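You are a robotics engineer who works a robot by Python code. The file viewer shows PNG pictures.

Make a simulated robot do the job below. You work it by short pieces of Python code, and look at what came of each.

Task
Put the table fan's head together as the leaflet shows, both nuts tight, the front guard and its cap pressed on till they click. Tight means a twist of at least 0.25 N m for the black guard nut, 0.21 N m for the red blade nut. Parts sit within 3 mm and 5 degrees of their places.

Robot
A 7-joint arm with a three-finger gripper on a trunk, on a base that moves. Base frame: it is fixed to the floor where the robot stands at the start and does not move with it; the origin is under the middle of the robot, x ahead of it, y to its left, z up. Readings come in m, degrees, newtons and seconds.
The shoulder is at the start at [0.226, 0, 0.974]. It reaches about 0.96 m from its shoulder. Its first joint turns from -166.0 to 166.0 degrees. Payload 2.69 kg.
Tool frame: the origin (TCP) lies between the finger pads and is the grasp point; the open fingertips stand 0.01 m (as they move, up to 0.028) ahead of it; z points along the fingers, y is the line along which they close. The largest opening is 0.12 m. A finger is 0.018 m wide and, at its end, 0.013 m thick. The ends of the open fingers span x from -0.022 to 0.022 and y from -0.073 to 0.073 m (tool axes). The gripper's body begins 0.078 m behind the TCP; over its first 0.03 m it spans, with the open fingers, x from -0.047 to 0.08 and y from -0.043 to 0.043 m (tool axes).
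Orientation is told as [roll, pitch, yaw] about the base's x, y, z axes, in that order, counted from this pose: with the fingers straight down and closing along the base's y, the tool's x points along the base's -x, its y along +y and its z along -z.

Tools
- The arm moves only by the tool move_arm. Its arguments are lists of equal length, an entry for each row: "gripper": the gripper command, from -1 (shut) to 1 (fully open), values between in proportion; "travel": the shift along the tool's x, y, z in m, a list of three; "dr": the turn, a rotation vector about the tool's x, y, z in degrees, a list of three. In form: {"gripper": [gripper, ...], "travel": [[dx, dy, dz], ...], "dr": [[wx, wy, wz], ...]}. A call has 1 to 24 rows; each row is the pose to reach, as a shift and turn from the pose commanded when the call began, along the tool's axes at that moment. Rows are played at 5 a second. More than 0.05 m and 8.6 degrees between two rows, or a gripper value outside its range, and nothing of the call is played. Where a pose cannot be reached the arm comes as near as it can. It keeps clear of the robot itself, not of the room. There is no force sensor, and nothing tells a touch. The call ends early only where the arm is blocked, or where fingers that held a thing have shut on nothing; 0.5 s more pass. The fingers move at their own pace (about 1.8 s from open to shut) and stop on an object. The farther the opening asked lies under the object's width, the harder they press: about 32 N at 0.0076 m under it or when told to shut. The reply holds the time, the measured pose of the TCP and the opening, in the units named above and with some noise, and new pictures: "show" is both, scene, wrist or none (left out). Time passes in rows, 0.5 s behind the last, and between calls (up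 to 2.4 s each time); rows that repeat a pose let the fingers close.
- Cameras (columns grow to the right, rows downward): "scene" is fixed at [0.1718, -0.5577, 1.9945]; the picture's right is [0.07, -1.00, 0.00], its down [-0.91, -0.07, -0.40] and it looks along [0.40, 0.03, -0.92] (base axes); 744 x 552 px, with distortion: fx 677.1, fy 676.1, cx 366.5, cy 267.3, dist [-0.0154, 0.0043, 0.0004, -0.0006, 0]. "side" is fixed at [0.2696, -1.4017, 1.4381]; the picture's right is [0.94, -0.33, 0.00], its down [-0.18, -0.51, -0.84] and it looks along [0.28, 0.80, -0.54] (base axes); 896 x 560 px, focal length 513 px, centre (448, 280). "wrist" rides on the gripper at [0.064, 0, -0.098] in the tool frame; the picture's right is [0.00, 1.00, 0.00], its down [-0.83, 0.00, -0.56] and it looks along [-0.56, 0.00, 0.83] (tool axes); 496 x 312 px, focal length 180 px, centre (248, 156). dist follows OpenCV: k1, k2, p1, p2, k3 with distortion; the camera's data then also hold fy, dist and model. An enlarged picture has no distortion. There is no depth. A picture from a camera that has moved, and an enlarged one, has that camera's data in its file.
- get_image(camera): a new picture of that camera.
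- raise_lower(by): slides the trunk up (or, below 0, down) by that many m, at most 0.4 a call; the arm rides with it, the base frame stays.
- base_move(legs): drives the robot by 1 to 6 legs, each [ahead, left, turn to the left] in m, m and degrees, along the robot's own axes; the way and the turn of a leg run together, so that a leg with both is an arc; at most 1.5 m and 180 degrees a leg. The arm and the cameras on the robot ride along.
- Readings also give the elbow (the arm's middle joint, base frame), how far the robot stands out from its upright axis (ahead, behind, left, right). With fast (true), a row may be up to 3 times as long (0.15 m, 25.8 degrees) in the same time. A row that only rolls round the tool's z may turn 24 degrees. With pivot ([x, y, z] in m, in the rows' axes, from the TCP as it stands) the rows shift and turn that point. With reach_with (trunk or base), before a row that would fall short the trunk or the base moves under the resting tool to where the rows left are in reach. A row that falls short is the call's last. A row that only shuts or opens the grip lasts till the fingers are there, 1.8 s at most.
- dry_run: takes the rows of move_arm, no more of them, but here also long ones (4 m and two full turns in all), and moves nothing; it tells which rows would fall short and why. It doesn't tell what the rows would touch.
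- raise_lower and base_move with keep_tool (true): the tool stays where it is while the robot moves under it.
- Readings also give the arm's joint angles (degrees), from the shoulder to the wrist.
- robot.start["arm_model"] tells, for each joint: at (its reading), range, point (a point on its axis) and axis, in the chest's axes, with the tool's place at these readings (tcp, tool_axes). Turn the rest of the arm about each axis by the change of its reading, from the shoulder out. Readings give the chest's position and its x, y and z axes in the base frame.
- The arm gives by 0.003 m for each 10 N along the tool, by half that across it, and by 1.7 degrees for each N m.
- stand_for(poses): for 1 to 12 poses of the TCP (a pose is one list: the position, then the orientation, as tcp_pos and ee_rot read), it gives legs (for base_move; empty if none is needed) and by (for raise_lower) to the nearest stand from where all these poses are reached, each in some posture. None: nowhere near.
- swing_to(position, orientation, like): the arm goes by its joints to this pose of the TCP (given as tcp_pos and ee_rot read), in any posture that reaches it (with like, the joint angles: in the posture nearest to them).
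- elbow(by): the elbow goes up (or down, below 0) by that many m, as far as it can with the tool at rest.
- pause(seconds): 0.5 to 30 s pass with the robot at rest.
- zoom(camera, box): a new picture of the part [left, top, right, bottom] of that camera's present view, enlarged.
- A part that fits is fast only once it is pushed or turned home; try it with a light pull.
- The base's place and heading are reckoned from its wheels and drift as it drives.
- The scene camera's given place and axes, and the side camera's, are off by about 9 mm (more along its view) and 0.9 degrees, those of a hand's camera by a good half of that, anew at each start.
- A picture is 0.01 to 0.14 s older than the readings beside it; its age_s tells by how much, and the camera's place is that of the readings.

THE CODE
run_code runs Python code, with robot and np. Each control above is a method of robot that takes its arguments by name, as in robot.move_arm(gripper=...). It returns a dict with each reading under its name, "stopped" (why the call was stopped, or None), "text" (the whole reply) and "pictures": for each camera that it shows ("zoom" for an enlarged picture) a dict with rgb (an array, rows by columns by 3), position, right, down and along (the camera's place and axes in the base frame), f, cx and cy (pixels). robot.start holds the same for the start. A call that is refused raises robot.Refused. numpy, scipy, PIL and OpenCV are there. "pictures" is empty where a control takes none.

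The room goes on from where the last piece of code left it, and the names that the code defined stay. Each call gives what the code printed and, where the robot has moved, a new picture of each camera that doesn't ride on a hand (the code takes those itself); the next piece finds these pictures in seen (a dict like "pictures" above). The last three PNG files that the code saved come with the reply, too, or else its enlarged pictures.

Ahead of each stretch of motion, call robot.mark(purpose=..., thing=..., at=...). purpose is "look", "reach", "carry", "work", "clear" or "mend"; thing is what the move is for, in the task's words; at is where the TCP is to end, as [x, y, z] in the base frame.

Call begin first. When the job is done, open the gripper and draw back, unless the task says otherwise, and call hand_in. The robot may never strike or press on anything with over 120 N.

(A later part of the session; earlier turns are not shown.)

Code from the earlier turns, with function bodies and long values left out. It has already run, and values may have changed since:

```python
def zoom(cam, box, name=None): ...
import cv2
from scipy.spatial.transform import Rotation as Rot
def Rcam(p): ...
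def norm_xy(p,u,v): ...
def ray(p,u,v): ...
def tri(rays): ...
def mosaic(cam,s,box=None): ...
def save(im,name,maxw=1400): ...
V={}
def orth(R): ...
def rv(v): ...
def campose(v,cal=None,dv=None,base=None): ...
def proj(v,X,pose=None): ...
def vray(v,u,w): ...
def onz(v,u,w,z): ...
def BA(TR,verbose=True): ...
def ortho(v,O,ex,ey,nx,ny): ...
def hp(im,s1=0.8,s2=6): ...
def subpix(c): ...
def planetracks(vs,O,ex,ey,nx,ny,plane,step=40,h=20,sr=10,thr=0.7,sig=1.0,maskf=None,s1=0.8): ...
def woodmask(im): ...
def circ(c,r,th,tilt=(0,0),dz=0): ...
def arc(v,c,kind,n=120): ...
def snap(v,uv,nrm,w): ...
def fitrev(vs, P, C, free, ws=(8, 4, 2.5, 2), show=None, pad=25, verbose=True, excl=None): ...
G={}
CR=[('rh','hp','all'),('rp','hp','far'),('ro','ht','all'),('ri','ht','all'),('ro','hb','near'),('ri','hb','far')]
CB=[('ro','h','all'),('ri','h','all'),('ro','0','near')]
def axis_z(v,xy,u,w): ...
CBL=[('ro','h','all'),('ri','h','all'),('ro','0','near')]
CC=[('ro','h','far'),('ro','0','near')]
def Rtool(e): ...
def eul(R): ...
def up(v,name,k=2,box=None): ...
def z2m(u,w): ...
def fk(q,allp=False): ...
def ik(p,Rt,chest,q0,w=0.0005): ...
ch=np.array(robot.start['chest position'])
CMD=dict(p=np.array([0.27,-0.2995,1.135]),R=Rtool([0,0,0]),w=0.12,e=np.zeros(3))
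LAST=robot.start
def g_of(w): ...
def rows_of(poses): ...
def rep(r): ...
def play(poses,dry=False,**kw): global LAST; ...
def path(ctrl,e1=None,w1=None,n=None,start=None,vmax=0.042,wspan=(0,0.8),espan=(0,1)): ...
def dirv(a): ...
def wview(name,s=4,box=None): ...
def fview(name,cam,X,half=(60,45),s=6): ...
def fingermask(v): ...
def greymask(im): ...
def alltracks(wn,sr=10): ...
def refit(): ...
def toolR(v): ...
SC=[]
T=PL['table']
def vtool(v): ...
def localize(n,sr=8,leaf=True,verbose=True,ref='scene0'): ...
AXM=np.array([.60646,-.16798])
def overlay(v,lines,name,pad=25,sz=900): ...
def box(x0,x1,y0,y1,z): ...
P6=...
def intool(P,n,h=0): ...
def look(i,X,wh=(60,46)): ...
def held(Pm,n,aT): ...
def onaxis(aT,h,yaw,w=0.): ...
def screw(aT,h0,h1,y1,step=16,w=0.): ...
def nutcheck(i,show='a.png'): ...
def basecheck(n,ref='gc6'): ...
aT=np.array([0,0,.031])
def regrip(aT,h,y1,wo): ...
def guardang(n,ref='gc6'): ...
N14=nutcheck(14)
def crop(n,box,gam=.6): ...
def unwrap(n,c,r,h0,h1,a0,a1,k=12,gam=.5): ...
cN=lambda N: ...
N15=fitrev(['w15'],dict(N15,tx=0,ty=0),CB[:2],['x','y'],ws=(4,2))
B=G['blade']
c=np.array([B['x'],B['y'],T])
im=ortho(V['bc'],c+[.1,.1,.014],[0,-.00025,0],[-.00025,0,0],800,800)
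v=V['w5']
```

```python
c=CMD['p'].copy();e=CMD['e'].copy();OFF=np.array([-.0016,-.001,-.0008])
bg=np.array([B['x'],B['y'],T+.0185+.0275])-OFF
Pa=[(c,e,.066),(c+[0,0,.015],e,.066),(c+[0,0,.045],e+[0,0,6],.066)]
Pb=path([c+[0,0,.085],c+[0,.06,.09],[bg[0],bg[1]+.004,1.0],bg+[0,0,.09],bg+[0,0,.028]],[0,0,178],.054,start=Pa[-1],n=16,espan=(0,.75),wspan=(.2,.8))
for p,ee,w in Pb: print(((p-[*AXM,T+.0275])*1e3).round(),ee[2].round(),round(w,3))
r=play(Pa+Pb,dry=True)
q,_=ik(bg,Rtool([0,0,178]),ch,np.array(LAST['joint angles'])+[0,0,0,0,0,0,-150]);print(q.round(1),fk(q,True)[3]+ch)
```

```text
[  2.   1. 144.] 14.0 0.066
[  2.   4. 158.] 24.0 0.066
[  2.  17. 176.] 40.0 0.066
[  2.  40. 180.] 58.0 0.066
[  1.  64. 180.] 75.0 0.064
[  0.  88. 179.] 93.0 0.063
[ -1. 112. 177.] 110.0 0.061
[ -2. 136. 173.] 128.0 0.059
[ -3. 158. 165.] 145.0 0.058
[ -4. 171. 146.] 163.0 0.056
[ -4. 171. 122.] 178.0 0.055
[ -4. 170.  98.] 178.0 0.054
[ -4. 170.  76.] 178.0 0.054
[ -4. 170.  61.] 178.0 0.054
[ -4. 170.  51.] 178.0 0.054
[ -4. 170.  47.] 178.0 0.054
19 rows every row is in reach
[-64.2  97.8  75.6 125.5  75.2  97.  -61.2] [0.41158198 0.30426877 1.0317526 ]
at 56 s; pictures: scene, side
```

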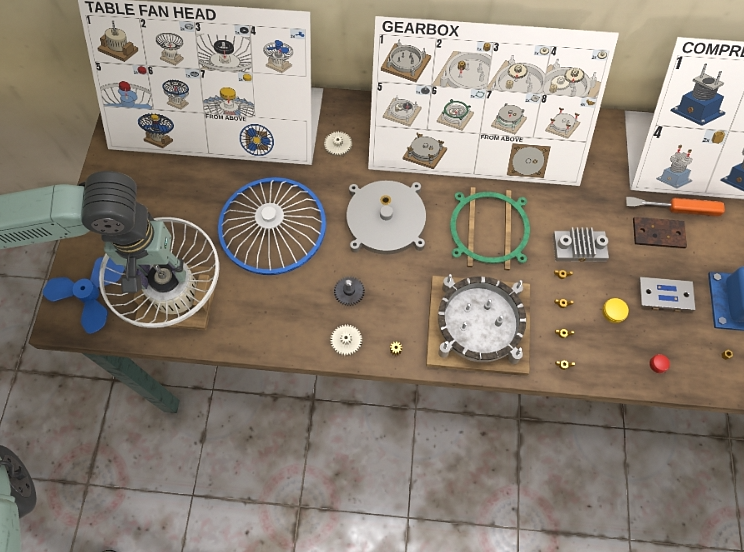

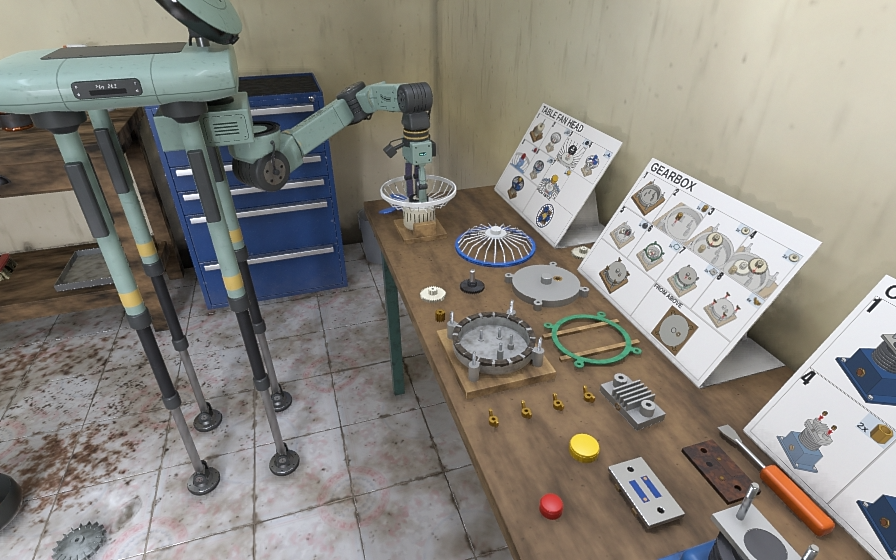

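```python
print('cabinet',onz(V['side0'],343*2.2857,580*2.2857,0))
robot.mark(purpose='clear',thing='black guard nut',at=Pa[-1][0].tolist())
play(Pa)
robot.mark(purpose='reach',thing='blade',at=bg.tolist())
try: play(Pb)
except robot.Refused as ex:
    print('refused',ex)
    Pb=path([c+[0,0,.085],c+[0,.06,.09],[bg[0],bg[1]+.004,1.0],bg+[0,0,.09],bg+[0,0,.028]],[0,0,178],.054,n=24,wspan=(.2,.8))
    Pb=[(p,[0,0,min(178,9+8.5*(i+1))],w) for i,(p,_,w) in enumerate(Pb)];play(Pb)
wview('w17');localize('w17');save(V['w17'],'a.png')
B17=fitrev(['w17'],B,CBL[:2],['x','y'],ws=(6,3,2),show='b.png');intool(B17,'w17',.025)
```

```text
cabinet [0.49380128 0.9049417  0.        ]
t 57.6 stopped None tcp [0.6081, -0.1674, 0.9676] [0.1, 0.0, 8.9] w 0.0666 
  err mm [ 0.  -0.4  0.3] deg [ 0.1   0.02 -0.1 ] q [-35.6, 109.3, 67.8, 109.0, 63.9, 103.3, 90.7] elbow [0.5172, 0.1675, 1.105] chest [0.1264, -0.0009, 0.9733]
refused row 2 steps farther than a row can; nothing moved
t 62.8 stopped None tcp [0.6038, 0.0028, 0.8784] [0.0, -0.2, 178.2] w 0.0545 
  err mm [1.5 1.2 1.2] deg [0.01 0.2  0.2 ] q [-66.4, 109.4, 77.1, 123.6, 66.8, 89.7, -57.4] elbow [0.393, 0.2955, 1.101] chest [0.1263, 0.0007, 0.9751]
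w17 pts 5 6 11 med 0.26 dv [-3.84 -2.96 -0.79] [ 0.09  0.09 -0.05] sd [0.09 0.09 0.13] 
  tool [0.6023 0.0012 0.8768] [-1.0000e-01 -3.2000e-01  1.7794e+02] vis-cmd [-0.04 -0.36 -0.34] [ 0.11  0.32 -0.06] vis-read [-1.52 -1.57 -1.58]
{'x': 601.18, 'y': 0.65, 'z': 802.35, 'ro': 18.84, 'ri': 4.3, 'h': 29.87, 'tx': 0.0, 'ty': 0.0} n 236 med 0.32
in tool [-0.8   0.71 49.47] axis deg [-0.32 -0.1 ]
at 63 s; pictures: scene, side, a.png, b.png
```

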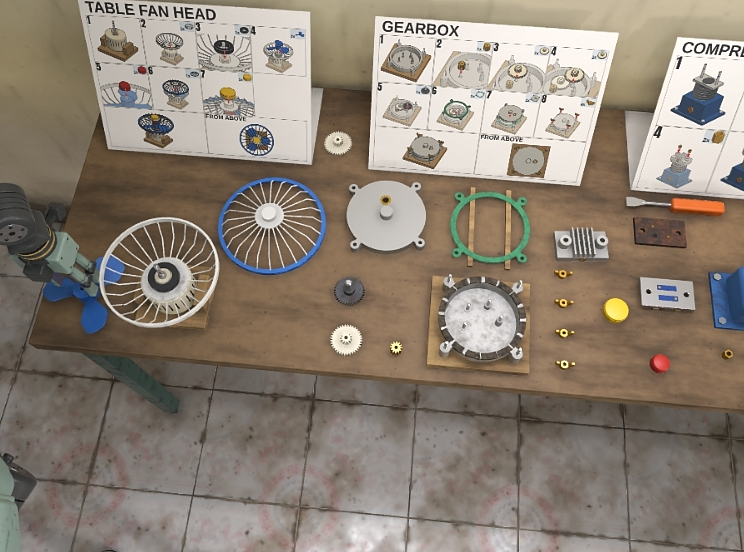

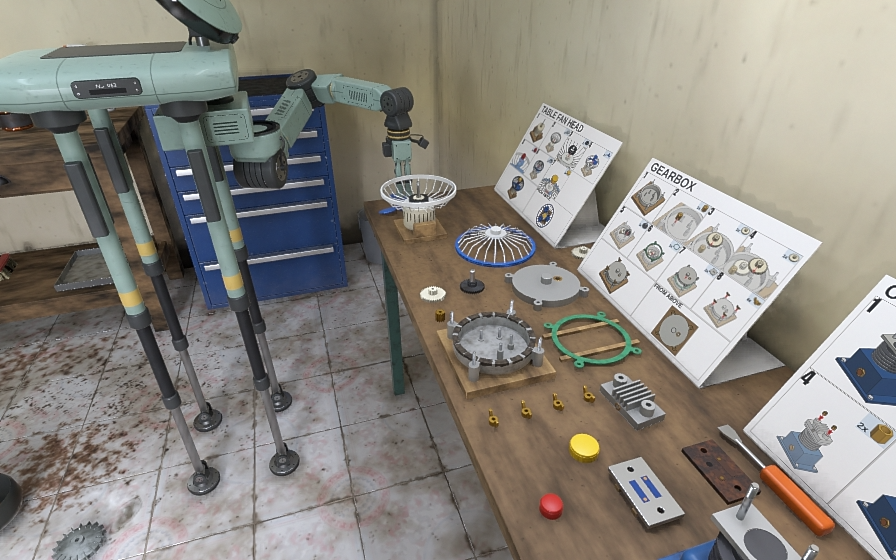

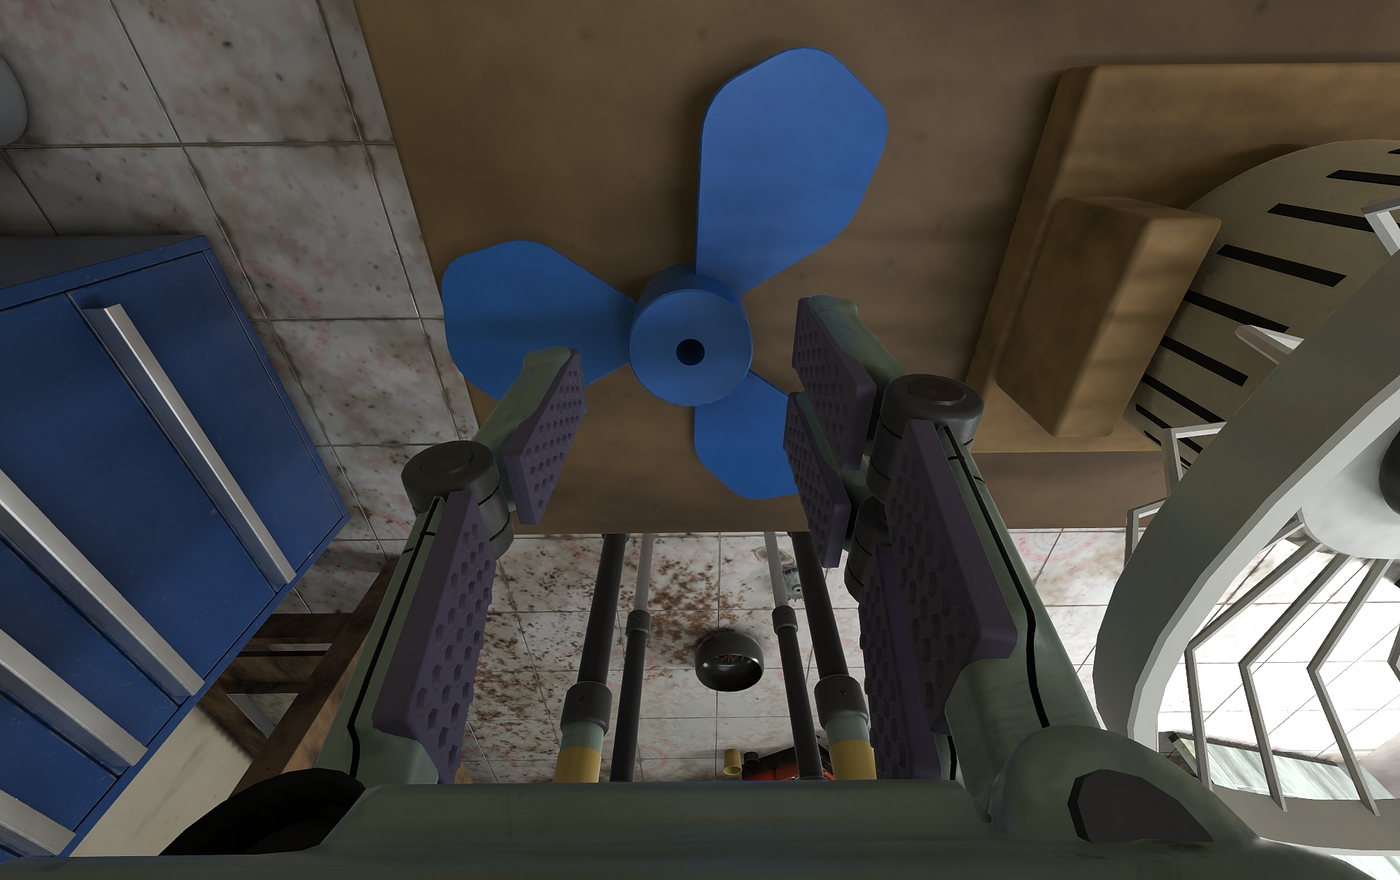

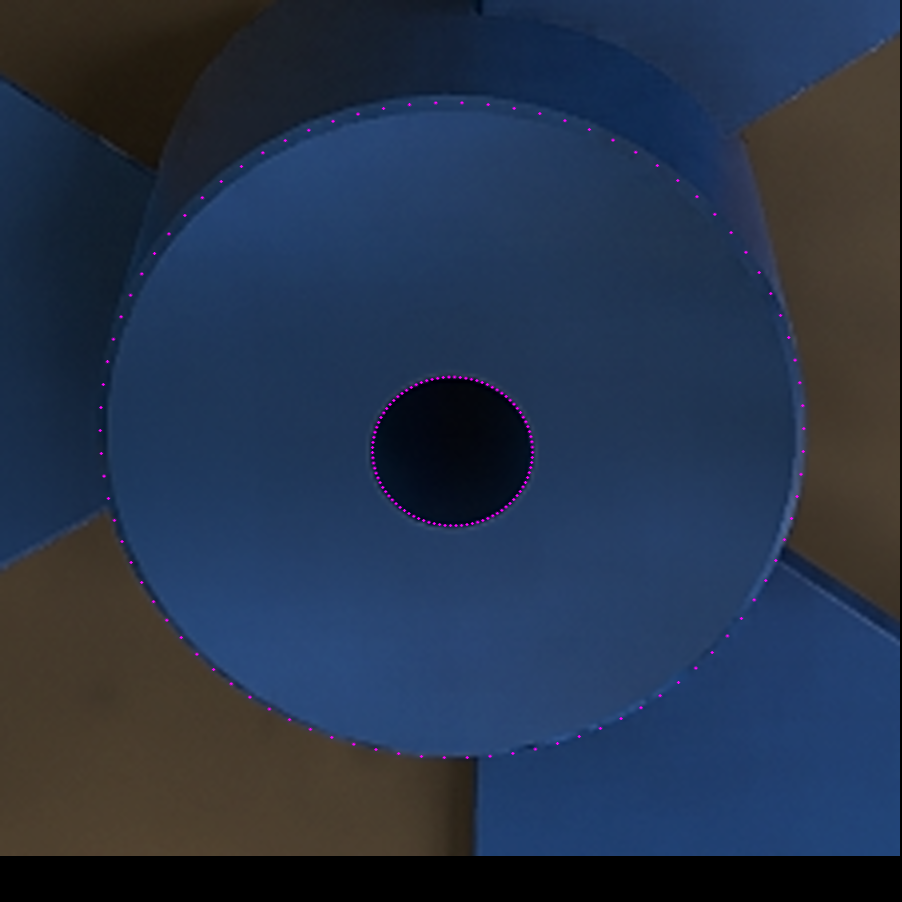

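```python
tg=CMD['p']+[-.0008,-.0005,-.0276];e=[0,0,178]
Pp=path([tg],e,.048,n=4);Pp.append((tg,e,0.))
r=play(Pp)
vs=look(18,np.array([B['x'],B['y'],T+.03]))
CBT=[('rt','h','all'),('ri','h','all'),('ro','h2','near'),('ro','0','near')]
B=fitrev(['w17'],dict(B17,rt=.0182,ro=.019,h2=.0291,h=.0299),CBT,['x','y','rt','ri','h2'],ws=(2,1.5))
B18=fitrev(['w18','gc18'],B,CBT,['x','y','z'],ws=(8,4,2,1.5),show='a.png',pad=90);bT=intool(B18,'w18')
```

```text
t 64.6 stopped None tcp [0.6019, 0.0021, 0.8492] [0.0, -0.2, 178.2] w 0.0365 
  err mm [ 0.4  1.  -0.4] deg [0.01 0.2  0.2 ] q [-66.3, 107.9, 80.5, 125.6, 70.0, 87.3, -58.4] elbow [0.3957, 0.2977, 1.09] chest [0.1263, 0.0007, 0.9751]
w18 pts 8 3 11 med 0.52 dv [-4.7  -2.31 -0.23] [ 0.11 -0.34  0.24] sd [0.07 0.07 0.12] 
  tool [0.5991 0.001  0.8486] [-1.5000e-01  6.0000e-02  1.7832e+02] vis-cmd [-2.38 -0.07 -0.91] [ 0.15 -0.06  0.32] vis-read [-2.75 -1.07 -0.55]
{'x': 601.15, 'y': 0.69, 'z': 802.35, 'ro': 19.0, 'ri': 4.35, 'h': 29.9, 'tx': 0.0, 'ty': 0.0, 'rt': 18.45, 'h2': 28.96} n 336 med 0.11
{'x': 600.6, 'y': 0.79, 'z': 802.87, 'ro': 19.0, 'ri': 4.35, 'h': 29.9, 'tx': 0.0, 'ty': 0.0, 'rt': 18.45, 'h2': 28.96} n 545 med 0.41
in tool [ 1.41  0.31 45.78] axis deg [ 0.06 -0.15]
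at 65 s; pictures: scene, side, a.png
```

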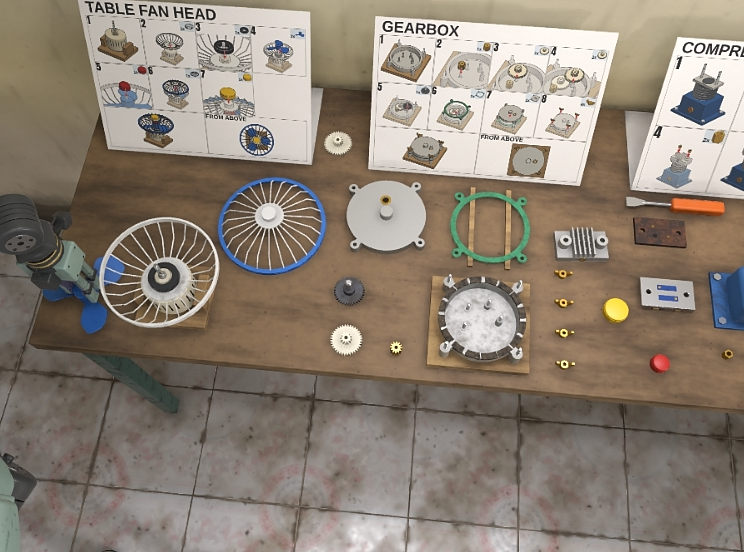

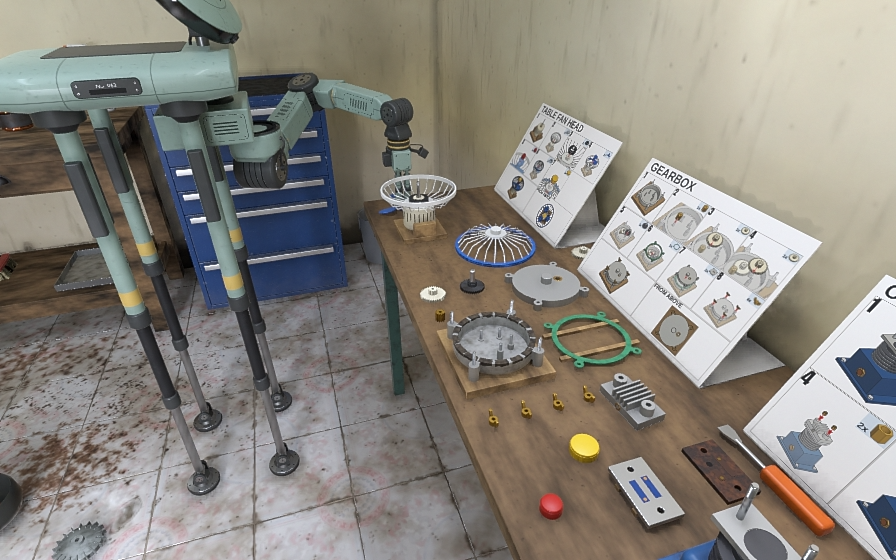

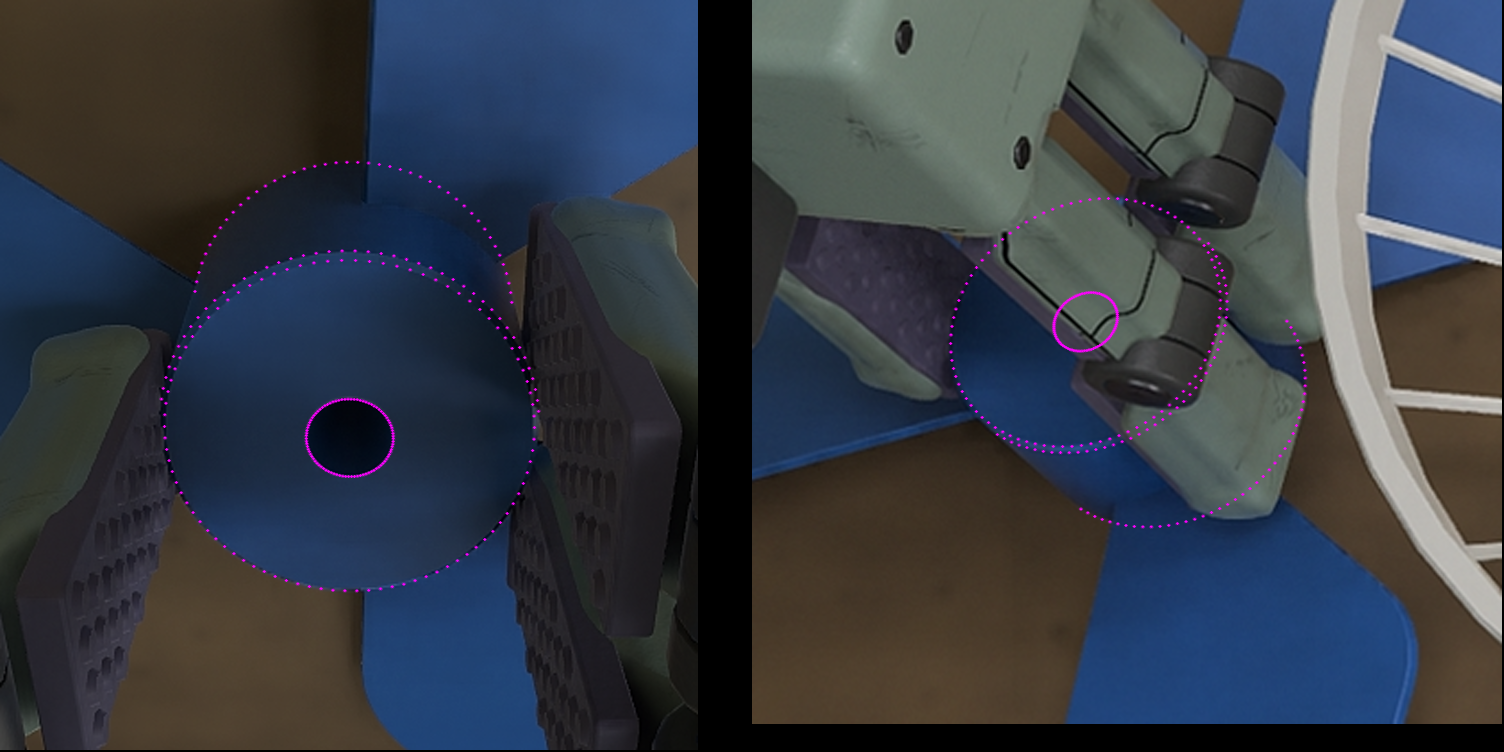

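```python
c=CMD['p'].copy();tg,e,_=onaxis(bT,.152,232)
Pp=path([c+[0,.008,.06],c+[0,.014,.13],c+[0,.01,.18],tg+[0,.0,.032],tg],e,vmax=.028,espan=(.42,.95))
for p,ee,_ in Pp: print(((p-tg)*1e3+[0,0,152]).round(1),ee[2].round())
r=play(Pp,dry=True)
if 'every row is in reach' in r['text']:
    robot.mark(purpose='carry',thing='blade',at=onaxis(bT,.1062,232)[0].tolist())
    play(Pp)
    vs=look(19,np.array([*AXM,T+.15]))
    B19=fitrev(vs,held(B18,'w19',bT),CBT,['x','y','z','tx','ty'],ws=(6,3,2,1.5),show='a.png',pad=60);intool(B19,'w19');print((B19['z']-T)*1e3)
    _=fitrev(['w19'],P6,CR,['x','y','z'],ws=(4,2))
    _=fitrev(vs[1:],P6,CR,['x','y','z'],ws=(4,2))
```

```text
[ -5.4 170.    8. ] 178.0
[ -5.4 172.1  24.6] 178.0
[ -5.4 175.3  50.3] 178.0
[ -5.4 178.3  78. ] 178.0
[ -5.4 180.8 105.8] 178.0
[ -5.4 181.8 133.6] 178.0
[ -5.4 179.3 161.1] 181.0
[ -4.7 156.1 175.1] 189.0
[ -3.9 128.7 180. ] 197.0
[ -3.1 100.9 182. ] 205.0
[ -2.2  73.1 182.3] 213.0
[ -1.4  45.3 180.5] 221.0
[ -0.6  20.9 175.1] 228.0
[ -0.2   5.6 165.9] 232.0
[ -0.    0.4 156.1] 232.0
[  0.   0. 152.] 232.0
16 rows every row is in reach
t 68.2 stopped None tcp [0.6065, -0.1668, 1.0007] [-0.1, -0.1, -127.8] w 0.0365 
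  err mm [-0.4  1.1 -0.2] deg [-0.02  0.14  0.2 ] q [-36.6, 114.6, 67.2, 105.9, 59.2, 102.8, -130.0] elbow [0.5035, 0.165, 1.1394] chest [0.1263, 0.0007, 0.9753]
w19 pts 120 0 120 med 0.12 dv [-2.53 -4.08  0.99] [-0.02  0.02 -0.05] sd [0.16 0.12 0.18] 
  tool [ 0.604  -0.1693  1.0003] [ 1.0000e-02 -2.5000e-01 -1.2792e+02] vis-cmd [-2.93 -1.41 -0.64] [-0.2   0.15  0.08] vis-read [-2.48 -2.51 -0.41]
{'x': 605.1, 'y': -168.62, 'z': 954.26, 'ro': 19.0, 'ri': 4.35, 'h': 29.9, 'tx': -0.39, 'ty': -0.09, 'rt': 18.45, 'h2': 28.96} n 912 med 0.28
in tool [ 1.41  0.43 46.02] axis deg [ 0.   -0.31]
151.9095791102414
{'x': 606.76, 'y': -168.43, 'z': 887.41, 'rh': 15.51, 'rp': 40.59, 'hp': 3.13, 'ro': 99.87, 'ri': 95.89, 'ht': 42.38, 'hb': 32.32, 'tx': -0.08, 'ty': 0.02} n 212 med 0.58
{'x': 606.9, 'y': -168.42, 'z': 887.53, 'rh': 15.51, 'rp': 40.59, 'hp': 3.13, 'ro': 99.87, 'ri': 95.89, 'ht': 42.38, 'hb': 32.32, 'tx': -0.08, 'ty': 0.02} n 639 med 0.36
at 68 s; pictures: scene, side, a.png
```

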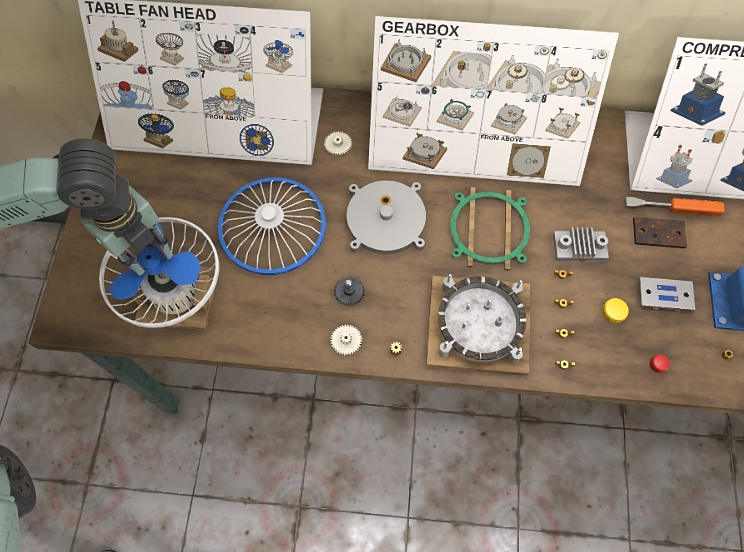

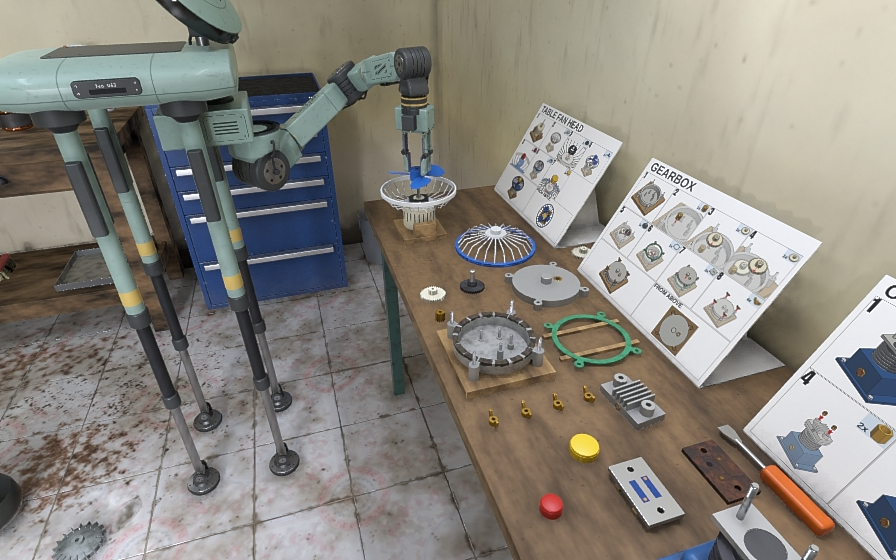

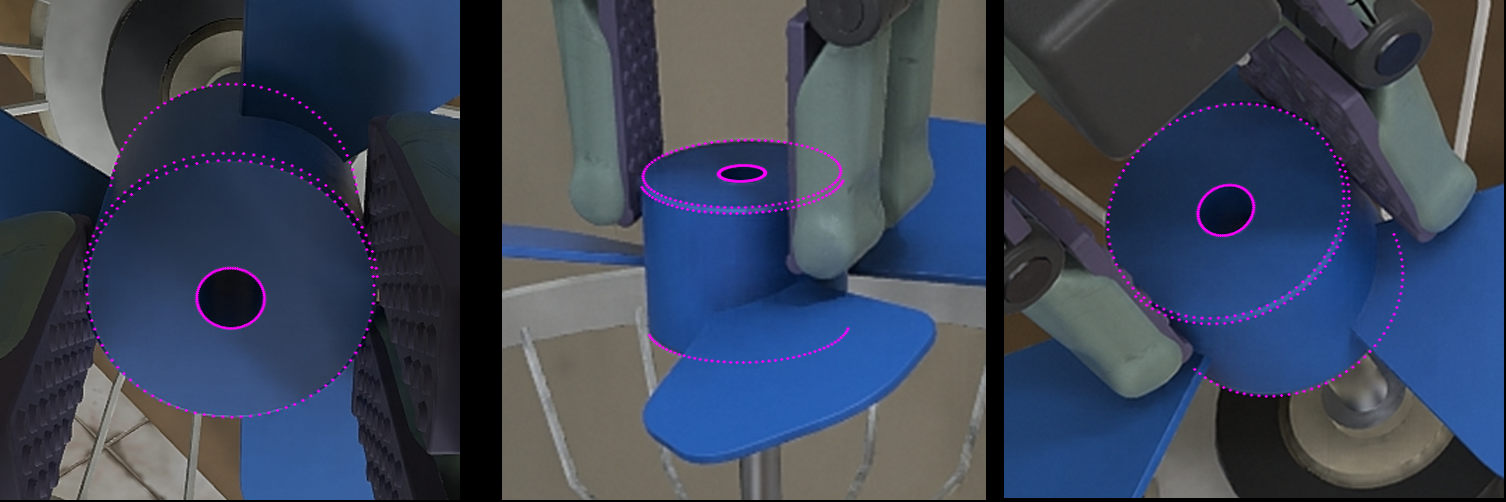

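```python
bT=intool(B19,'w19')
def tilted(tx,ty,R=None):
    ee=eul(Rot.from_rotvec([tx,ty,0],degrees=True).as_matrix()@(CMD['R'] if R is None else R));ee[2]+=360*round((CMD['e'][2]-ee[2])/360);return ee
e=tilted(.3,.05);c=CMD['p']+CMD['R']@bT-Rtool(e)@bT+[.00135,.00065,0]
r=play([(c+[0,0,-d],e,0) for d in(.001,.003,.0055,.0085,.012)])
if r['tcp_pos'][2]-CMD['p'][2]<.0025:
    r=play([(c+[-.0006*d/.047,-.0002*d/.047,-d],e,0) for d in(.017,.024,.031,.038,.043,.0465)])
vs=look(20,np.array([*AXM,T+.13]))
B20=fitrev(vs,held(B19,'w20',bT),CBT,['x','y','z','tx','ty'],ws=(6,3,2,1.5),show='a.png',pad=60);intool(B20,'w20');print((B20['z']-T)*1e3)
```

```text
in tool [ 1.41  0.43 46.02] axis deg [ 0.   -0.31]
t 69.6 stopped None tcp [0.6077, -0.1682, 0.9882] [-0.3, 0.3, -127.9] w 0.0365 
  err mm [-0.6 -0.7 -0.7] deg [0.12 0.   0.1 ] q [-36.5, 114.1, 68.6, 106.7, 60.2, 102.0, -130.1] elbow [0.5043, 0.1676, 1.1357] chest [0.1262, 0.0007, 0.9753]
t 71.1 stopped None tcp [0.609, -0.1675, 0.9552] [-0.2, 0.3, -127.9] w 0.0365 
  err mm [1.3 0.2 0.8] deg [ 0.06 -0.08  0.1 ] q [-37.1, 112.0, 71.4, 110.2, 62.6, 98.8, -130.9] elbow [0.5075, 0.1717, 1.1243] chest [0.126, 0.0008, 0.9755]
w20 pts 146 0 146 med 0.09 dv [-1.51 -3.39  0.24] [0.14 0.03 0.02] sd [0.09 0.24 0.23] 
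  tool [ 0.6059 -0.1687  0.9549] [-2.9000e-01  6.0000e-02 -1.2796e+02] vis-cmd [-1.85 -0.98  0.5 ] [-0.07  0.14  0.04] vis-read [-3.11 -1.17 -0.27]
{'x': 606.93, 'y': -167.63, 'z': 908.83, 'ro': 19.0, 'ri': 4.35, 'h': 29.9, 'tx': 0.26, 'ty': -0.06, 'rt': 18.45, 'h2': 28.96} n 817 med 0.34
in tool [ 1.41  0.41 46.1 ] axis deg [-0.18 -0.18]
106.47175308401313
at 71 s; pictures: scene, side, a.png
```

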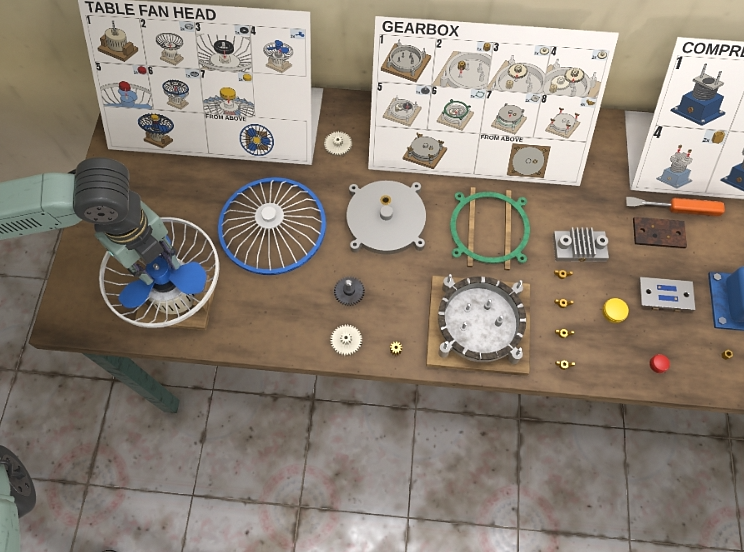

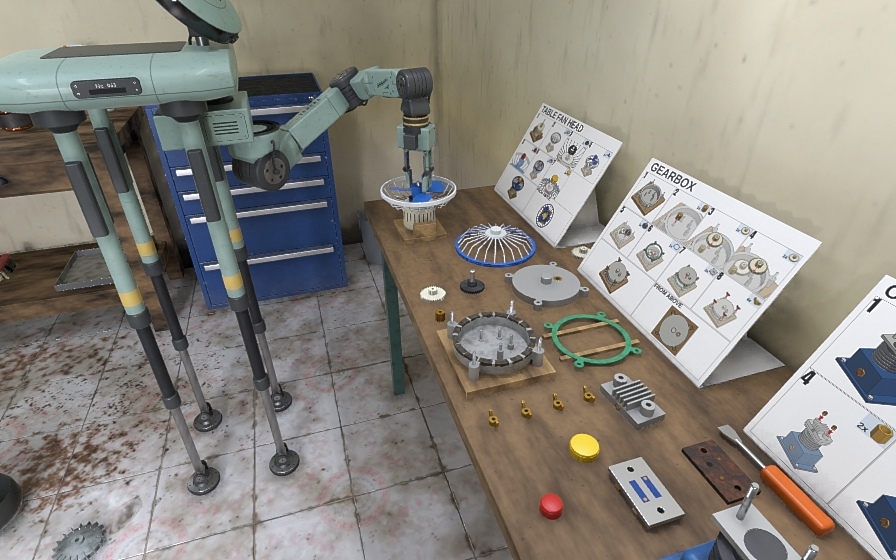

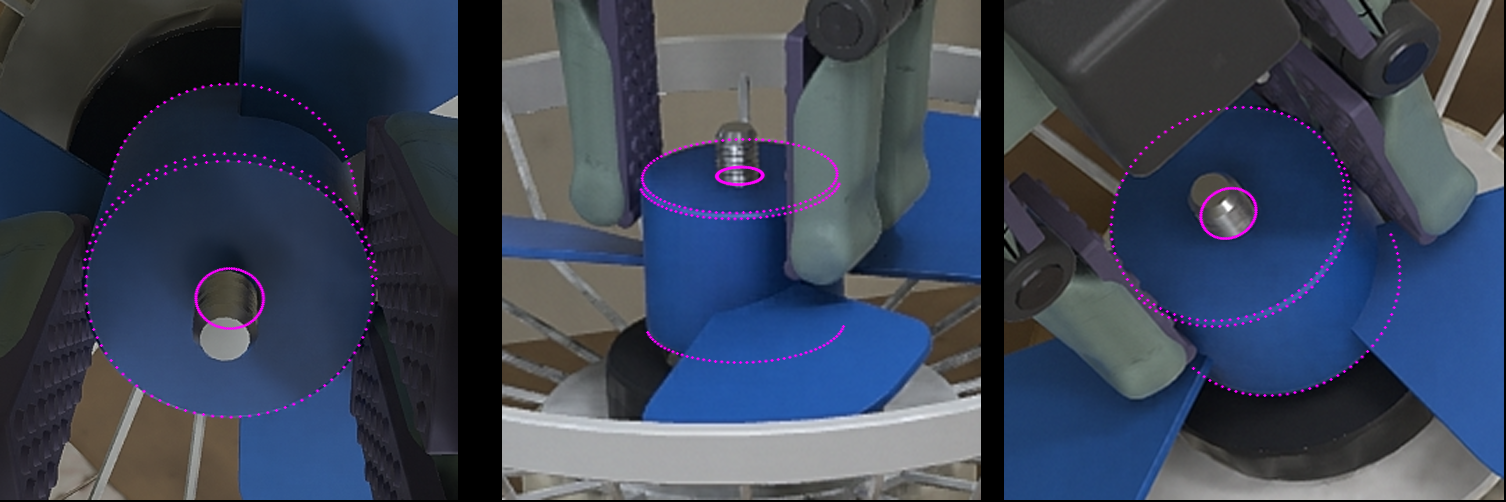

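```python
v=V['w17'];k=1984/1400
for nm,u,w in [('bowl',729,645),('bowl r',763,660),('bowl l',695,660),('gear',797,583)]: print(nm,onz(v,u*k,w*k,0.02).round(3))
v=V['w6']
for nm,u,w in [('bowl',718,640),('gear',755,575),('foot',684,492),('foot',577,516)]: print(nm,onz(v,u*k,w*k,0.01).round(3))
im=np.hstack([ortho(V[n],[.7,.4,0],[0,-.0025,0],[-.0025,0,0],640,600) for n in('side0f','w6')]);save(im,'a.png')
ch2=ch+[.09,-.525,0];q=np.array(LAST['joint angles'])
for nm,p,yaw,q7 in [('red',[.538,-1.043,.83],190,-140),('yellow',[.633,-.972,.83],190,-130),('motor',[*AXM,.97],300,-130),('motor hi',[*AXM,1.07],200,-30),('front',[.765,-.3235,.87],200,-60)]:
    q0=q.copy();q0[6]=q7;q0[0]=-np.degrees(np.arctan2(p[1]-ch2[1],p[0]-ch2[0]-.1))-55
    qq,er=ik(np.array(p),Rtool([0,0,yaw]),ch2,q0);print(nm,qq.round(0),round(er,3),'J7+yaw',round(qq[6]+yaw),(fk(qq,True)[3]+ch2).round(3))
for k_,i in(('red',15),('yellow',14)):
    G[k_]=fitrev(['side0','scene0'],dict(G[k_],z=T),CC,['x','y','ro','h'])
```

```text
bowl [-0.731 -0.052  0.02 ]
bowl r [-0.814 -0.16   0.02 ]
bowl l [-0.804  0.056  0.02 ]
gear [-0.456 -0.242  0.02 ]
bowl [-0.72  -0.079  0.01 ]
gear [-0.468 -0.246  0.01 ]
foot [-0.137 -0.14   0.01 ]
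foot [-0.14   0.137  0.01 ]
red [  22.  101.   88.   87.   79.   92. -120.] 0.0 J7+yaw 70 [ 0.629 -0.693  1.045]
yellow [   8.  101.   88.   91.   79.   92. -110.] 0.0 J7+yaw 80 [ 0.66  -0.612  1.046]
motor [-106.  112.   73.  100.   65.  102. -120.] 0.0 J7+yaw 180 [ 0.257 -0.198  1.116]
motor hi [-103.  119.   67.   88.   60.  111.  -17.] 0.0 J7+yaw 183 [ 0.279 -0.217  1.159]
front [-77. 105.  82. 102.  74.  94. -46.] 0.0 J7+yaw 154 [ 0.429 -0.196  1.069]
{'x': 537.36, 'y': -1041.34, 'z': 802.35, 'ro': 15.18, 'h': 13.49, 'tx': 0.0, 'ty': 0.0} n 238 med 0.31
{'x': 631.96, 'y': -970.64, 'z': 802.35, 'ro': 21.51, 'h': 14.61, 'tx': 0.0, 'ty': 0.0} n 238 med 0.26
at 71 s; pictures: a.png
```

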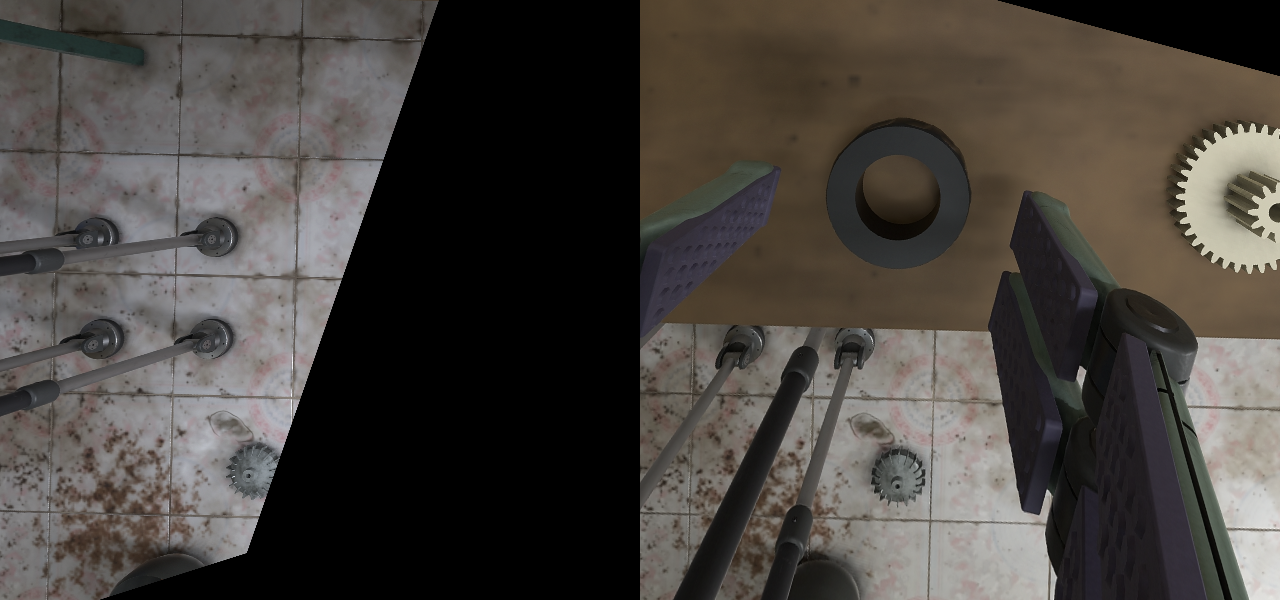

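```python
c=CMD['p'].copy();e=CMD['e'].copy()
robot.mark(purpose='clear',thing='blade',at=(c+[0,0,.065]).tolist())
r=play([(c,e,.05),(c+[0,0,.012],e,.05),(c+[0,0,.04],[0,0,230],.05),(c+[0,0,.065],[0,0,226],.05)])
robot.mark(purpose='reach',thing='red blade nut',at=[.5374,-1.0413,T+.0295])
r=robot.base_move(legs=[[0.085,-0.53,0.0]]);LAST=r;print(r['text'])
wview('w21');save(V['w21'],'a.png')
```

```text
t 72.7 stopped None tcp [0.6053, -0.1696, 1.0196] [0.0, 0.2, -133.9] w 0.0506 
  err mm [-2.4 -1.9  0.2] deg [ 0.14 -0.14  0.1 ] q [-35.6, 115.3, 65.5, 103.5, 58.7, 105.5, -123.7] elbow [0.5026, 0.1579, 1.1403] chest [0.1264, 0.0007, 0.9749]
time_s: 77.4
tcp_pos: [0.694, -0.7117, 1.0185]
ee_rot: [0.0, 0.1, -134.5]
grip_width: 0.0506
joint angles: [-35.6, 115.3, 65.6, 103.5, 58.7, 105.4, -123.8]
elbow: [0.5956, -0.3831, 1.1404]
trunk travel left (down, up): [-0.552, 0.062]
robot x, y, heading: [0.0884, -0.5422, -0.1]
stands out: [0.675, 0.306, 0.306, 0.306]
chest position: [0.2154, -0.5382, 0.975]
chest axes: [[1.0, -0.0082, 0.0], [0.0082, 1.0, -0.0003], [0.0, 0.0003, 1.0]]
at 77 s; pictures: scene, side, a.png
```

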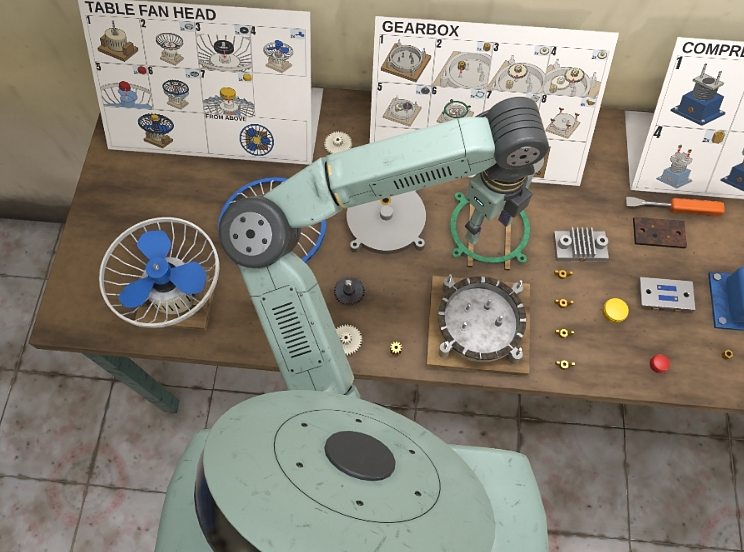

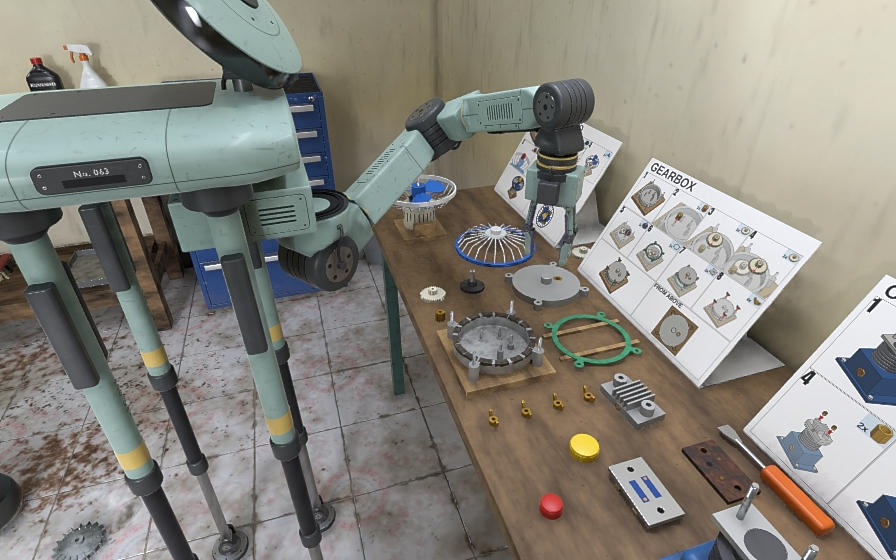

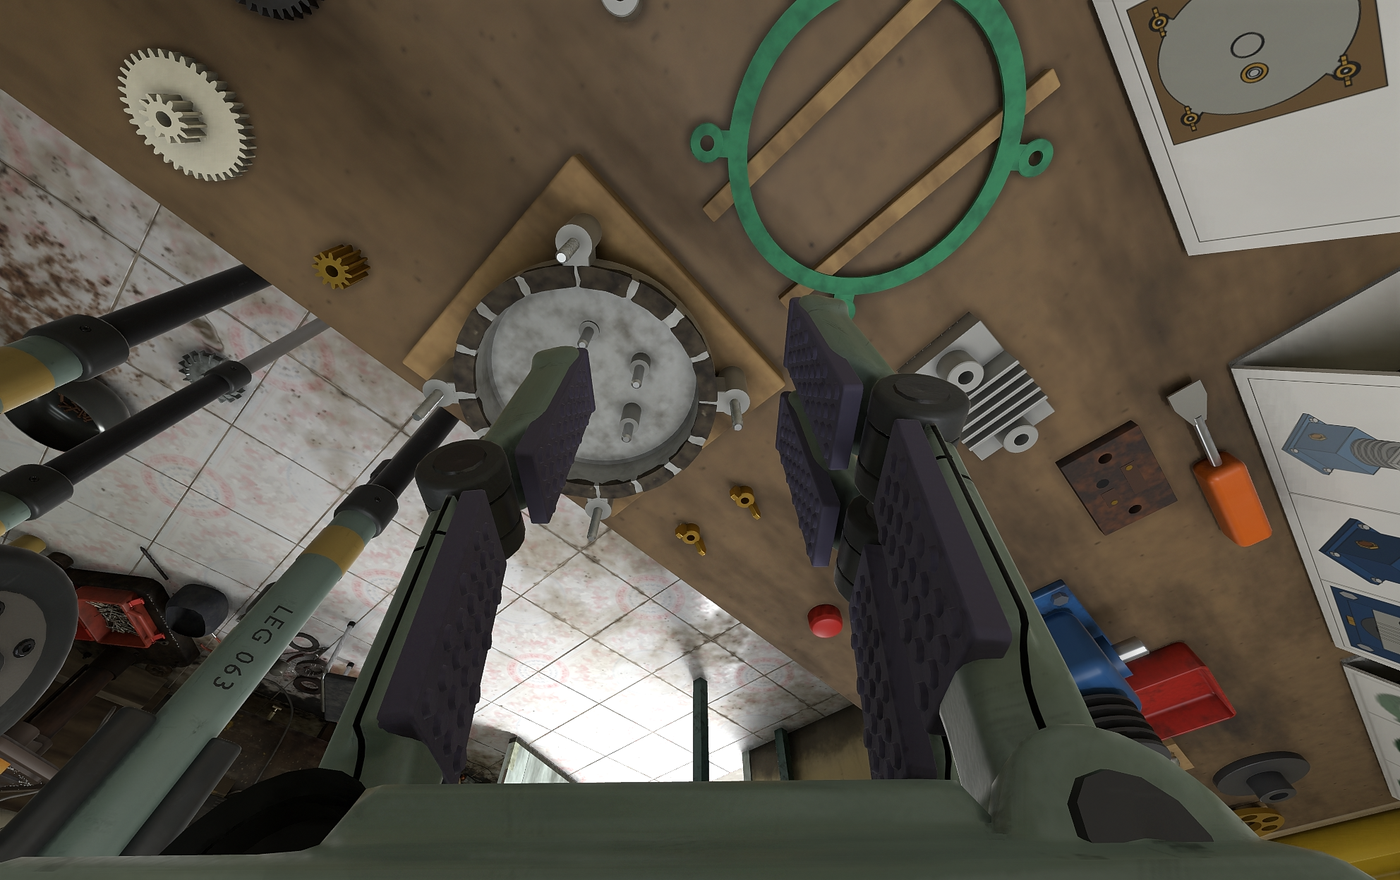

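```python
CMD.update(p=np.array(LAST['tcp_pos']),e=np.array([0,0,225.5]),R=Rtool([0,0,225.5]));V['w21']['cmd']=dict(CMD)
localize('w21',sr=30);tv,Rt=localize('w21')
fview('gs21','side',tv+[0,0,.07],(70,60));fview('gc21','scene',tv+[0,0,.07],(60,45))
pc,_=campose(V['w21'])
overlay(V['gc21'],[(circ(pc+Rt@s,.0003,np.linspace(0,6.3,10)),(255,0,0)) for s in SC],'a.png',pad=40)
overlay(V['gs21'],[(circ(pc+Rt@s,.0003,np.linspace(0,6.3,10)),(255,0,0)) for s in SC],'b.png',pad=40)
_=fitrev(['w21'],G['red'],CC,['x','y'],show='c.png')
```

```text
w21 pts 389 0 393 med 0.16 dv [-5.93  1.63  0.43] [ 0.12 -0.06  0.21] sd [0.05 0.04 0.03] 
  tool [ 0.6894 -0.7069  1.0186] [-8.0000e-02  2.0000e-02 -1.3419e+02] vis-cmd [-4.6   4.81  0.12] [0.07 0.05 0.31] vis-read [-4.6   4.81  0.12]
w21 pts 389 0 393 med 0.16 dv [-5.93  1.63  0.43] [ 0.12 -0.06  0.21] sd [0.05 0.04 0.03] 
  tool [ 0.6894 -0.7069  1.0186] [-8.0000e-02  2.0000e-02 -1.3419e+02] vis-cmd [-4.6   4.81  0.12] [0.07 0.05 0.31] vis-read [-4.6   4.81  0.12]
{'x': 537.11, 'y': -1041.8, 'z': 802.35, 'ro': 15.18, 'h': 13.49, 'tx': 0.0, 'ty': 0.0} n 120 med 0.23
at 77 s; pictures: a.png, b.png, c.png
```

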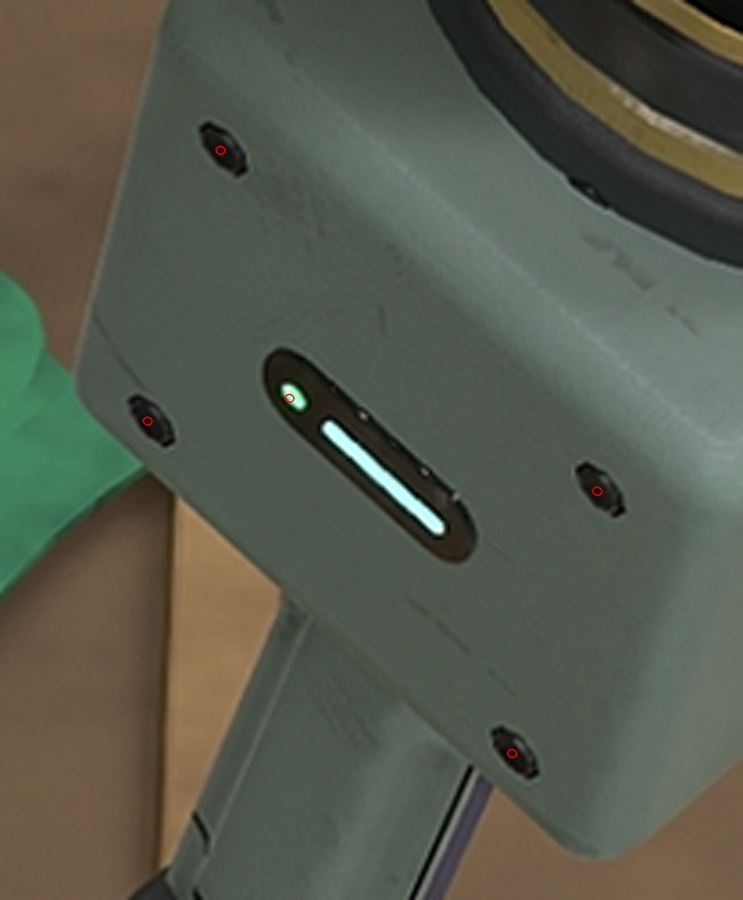

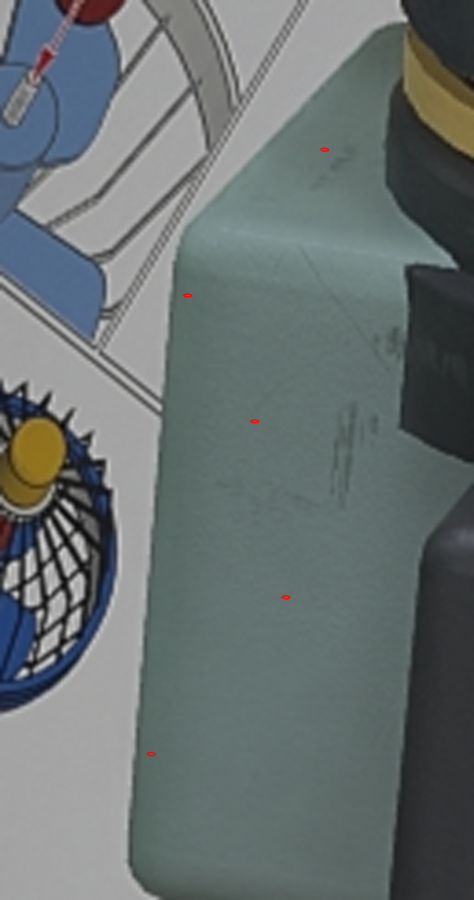

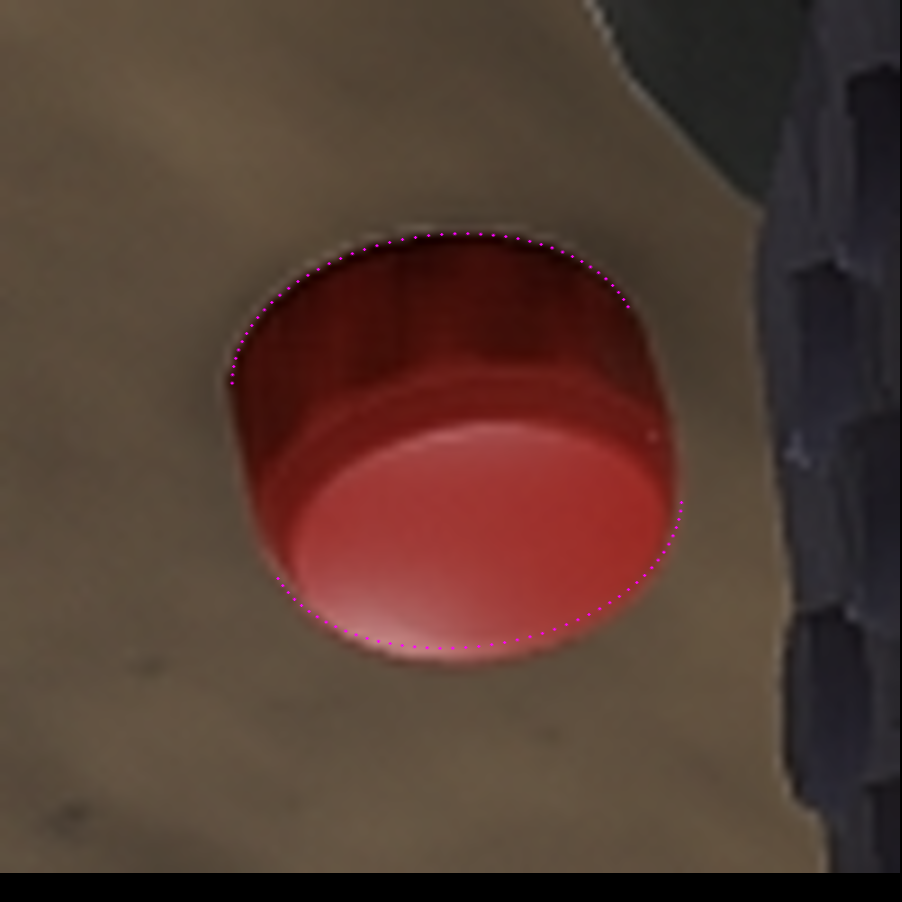

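```python
CMD.update(p=np.array([tv[0],tv[1],1.0194]),e=np.array([0,0,225.75]),R=Rtool([0,0,225.75]));OFF=np.array([0,0,-.0008])
_wview=wview
def wview(name,s=4,box=None):
    v=_wview(name,s,box);v['dv'][5]=np.radians(.25)
    t,_=vtool(v);v['dv'][:2]+=(CMD['p']+OFF-t)[:2];return v
rg=np.array([.5373,-1.0415,T+.030])-OFF
Pp=path([rg+[0,0,.14],rg+[0,0,.026]],[0,0,220],.05)
r=play(Pp,dry=True)
if 'every row is in reach' in r['text']:
    play(Pp)
    vs=look(22,np.array([.5373,-1.0415,T+.02]),(70,60))
    save(V['w22'],'a.png');up(V['gs22'],'b.png',1.5)
```

```text
14 rows every row is in reach
t 80.5 stopped None tcp [0.5408, -1.0433, 0.857] [-0.2, 0.1, -140.3] w 0.0506 
  err mm [ 3.5 -1.8 -2.2] deg [ 0.22  0.05 -0.3 ] q [19.8, 108.7, 91.8, 88.5, 71.0, 88.9, -147.9] elbow [0.622, -0.6909, 1.0888] chest [0.2154, -0.5386, 0.9753]
w22 pts 79 0 79 med 0.46 dv [-3.5   0.75  0.3 ] [0.09 0.08 0.23] sd [0.08 0.06 0.04] 
  tool [ 0.5389 -1.041   0.8571] [  -0.32   -0.19 -140.12] vis-cmd [ 1.65  0.46 -2.09] [ 0.13  0.35 -0.12] vis-read [-1.85  2.26  0.06]
at 81 s; pictures: scene, side, a.png, b.png
```

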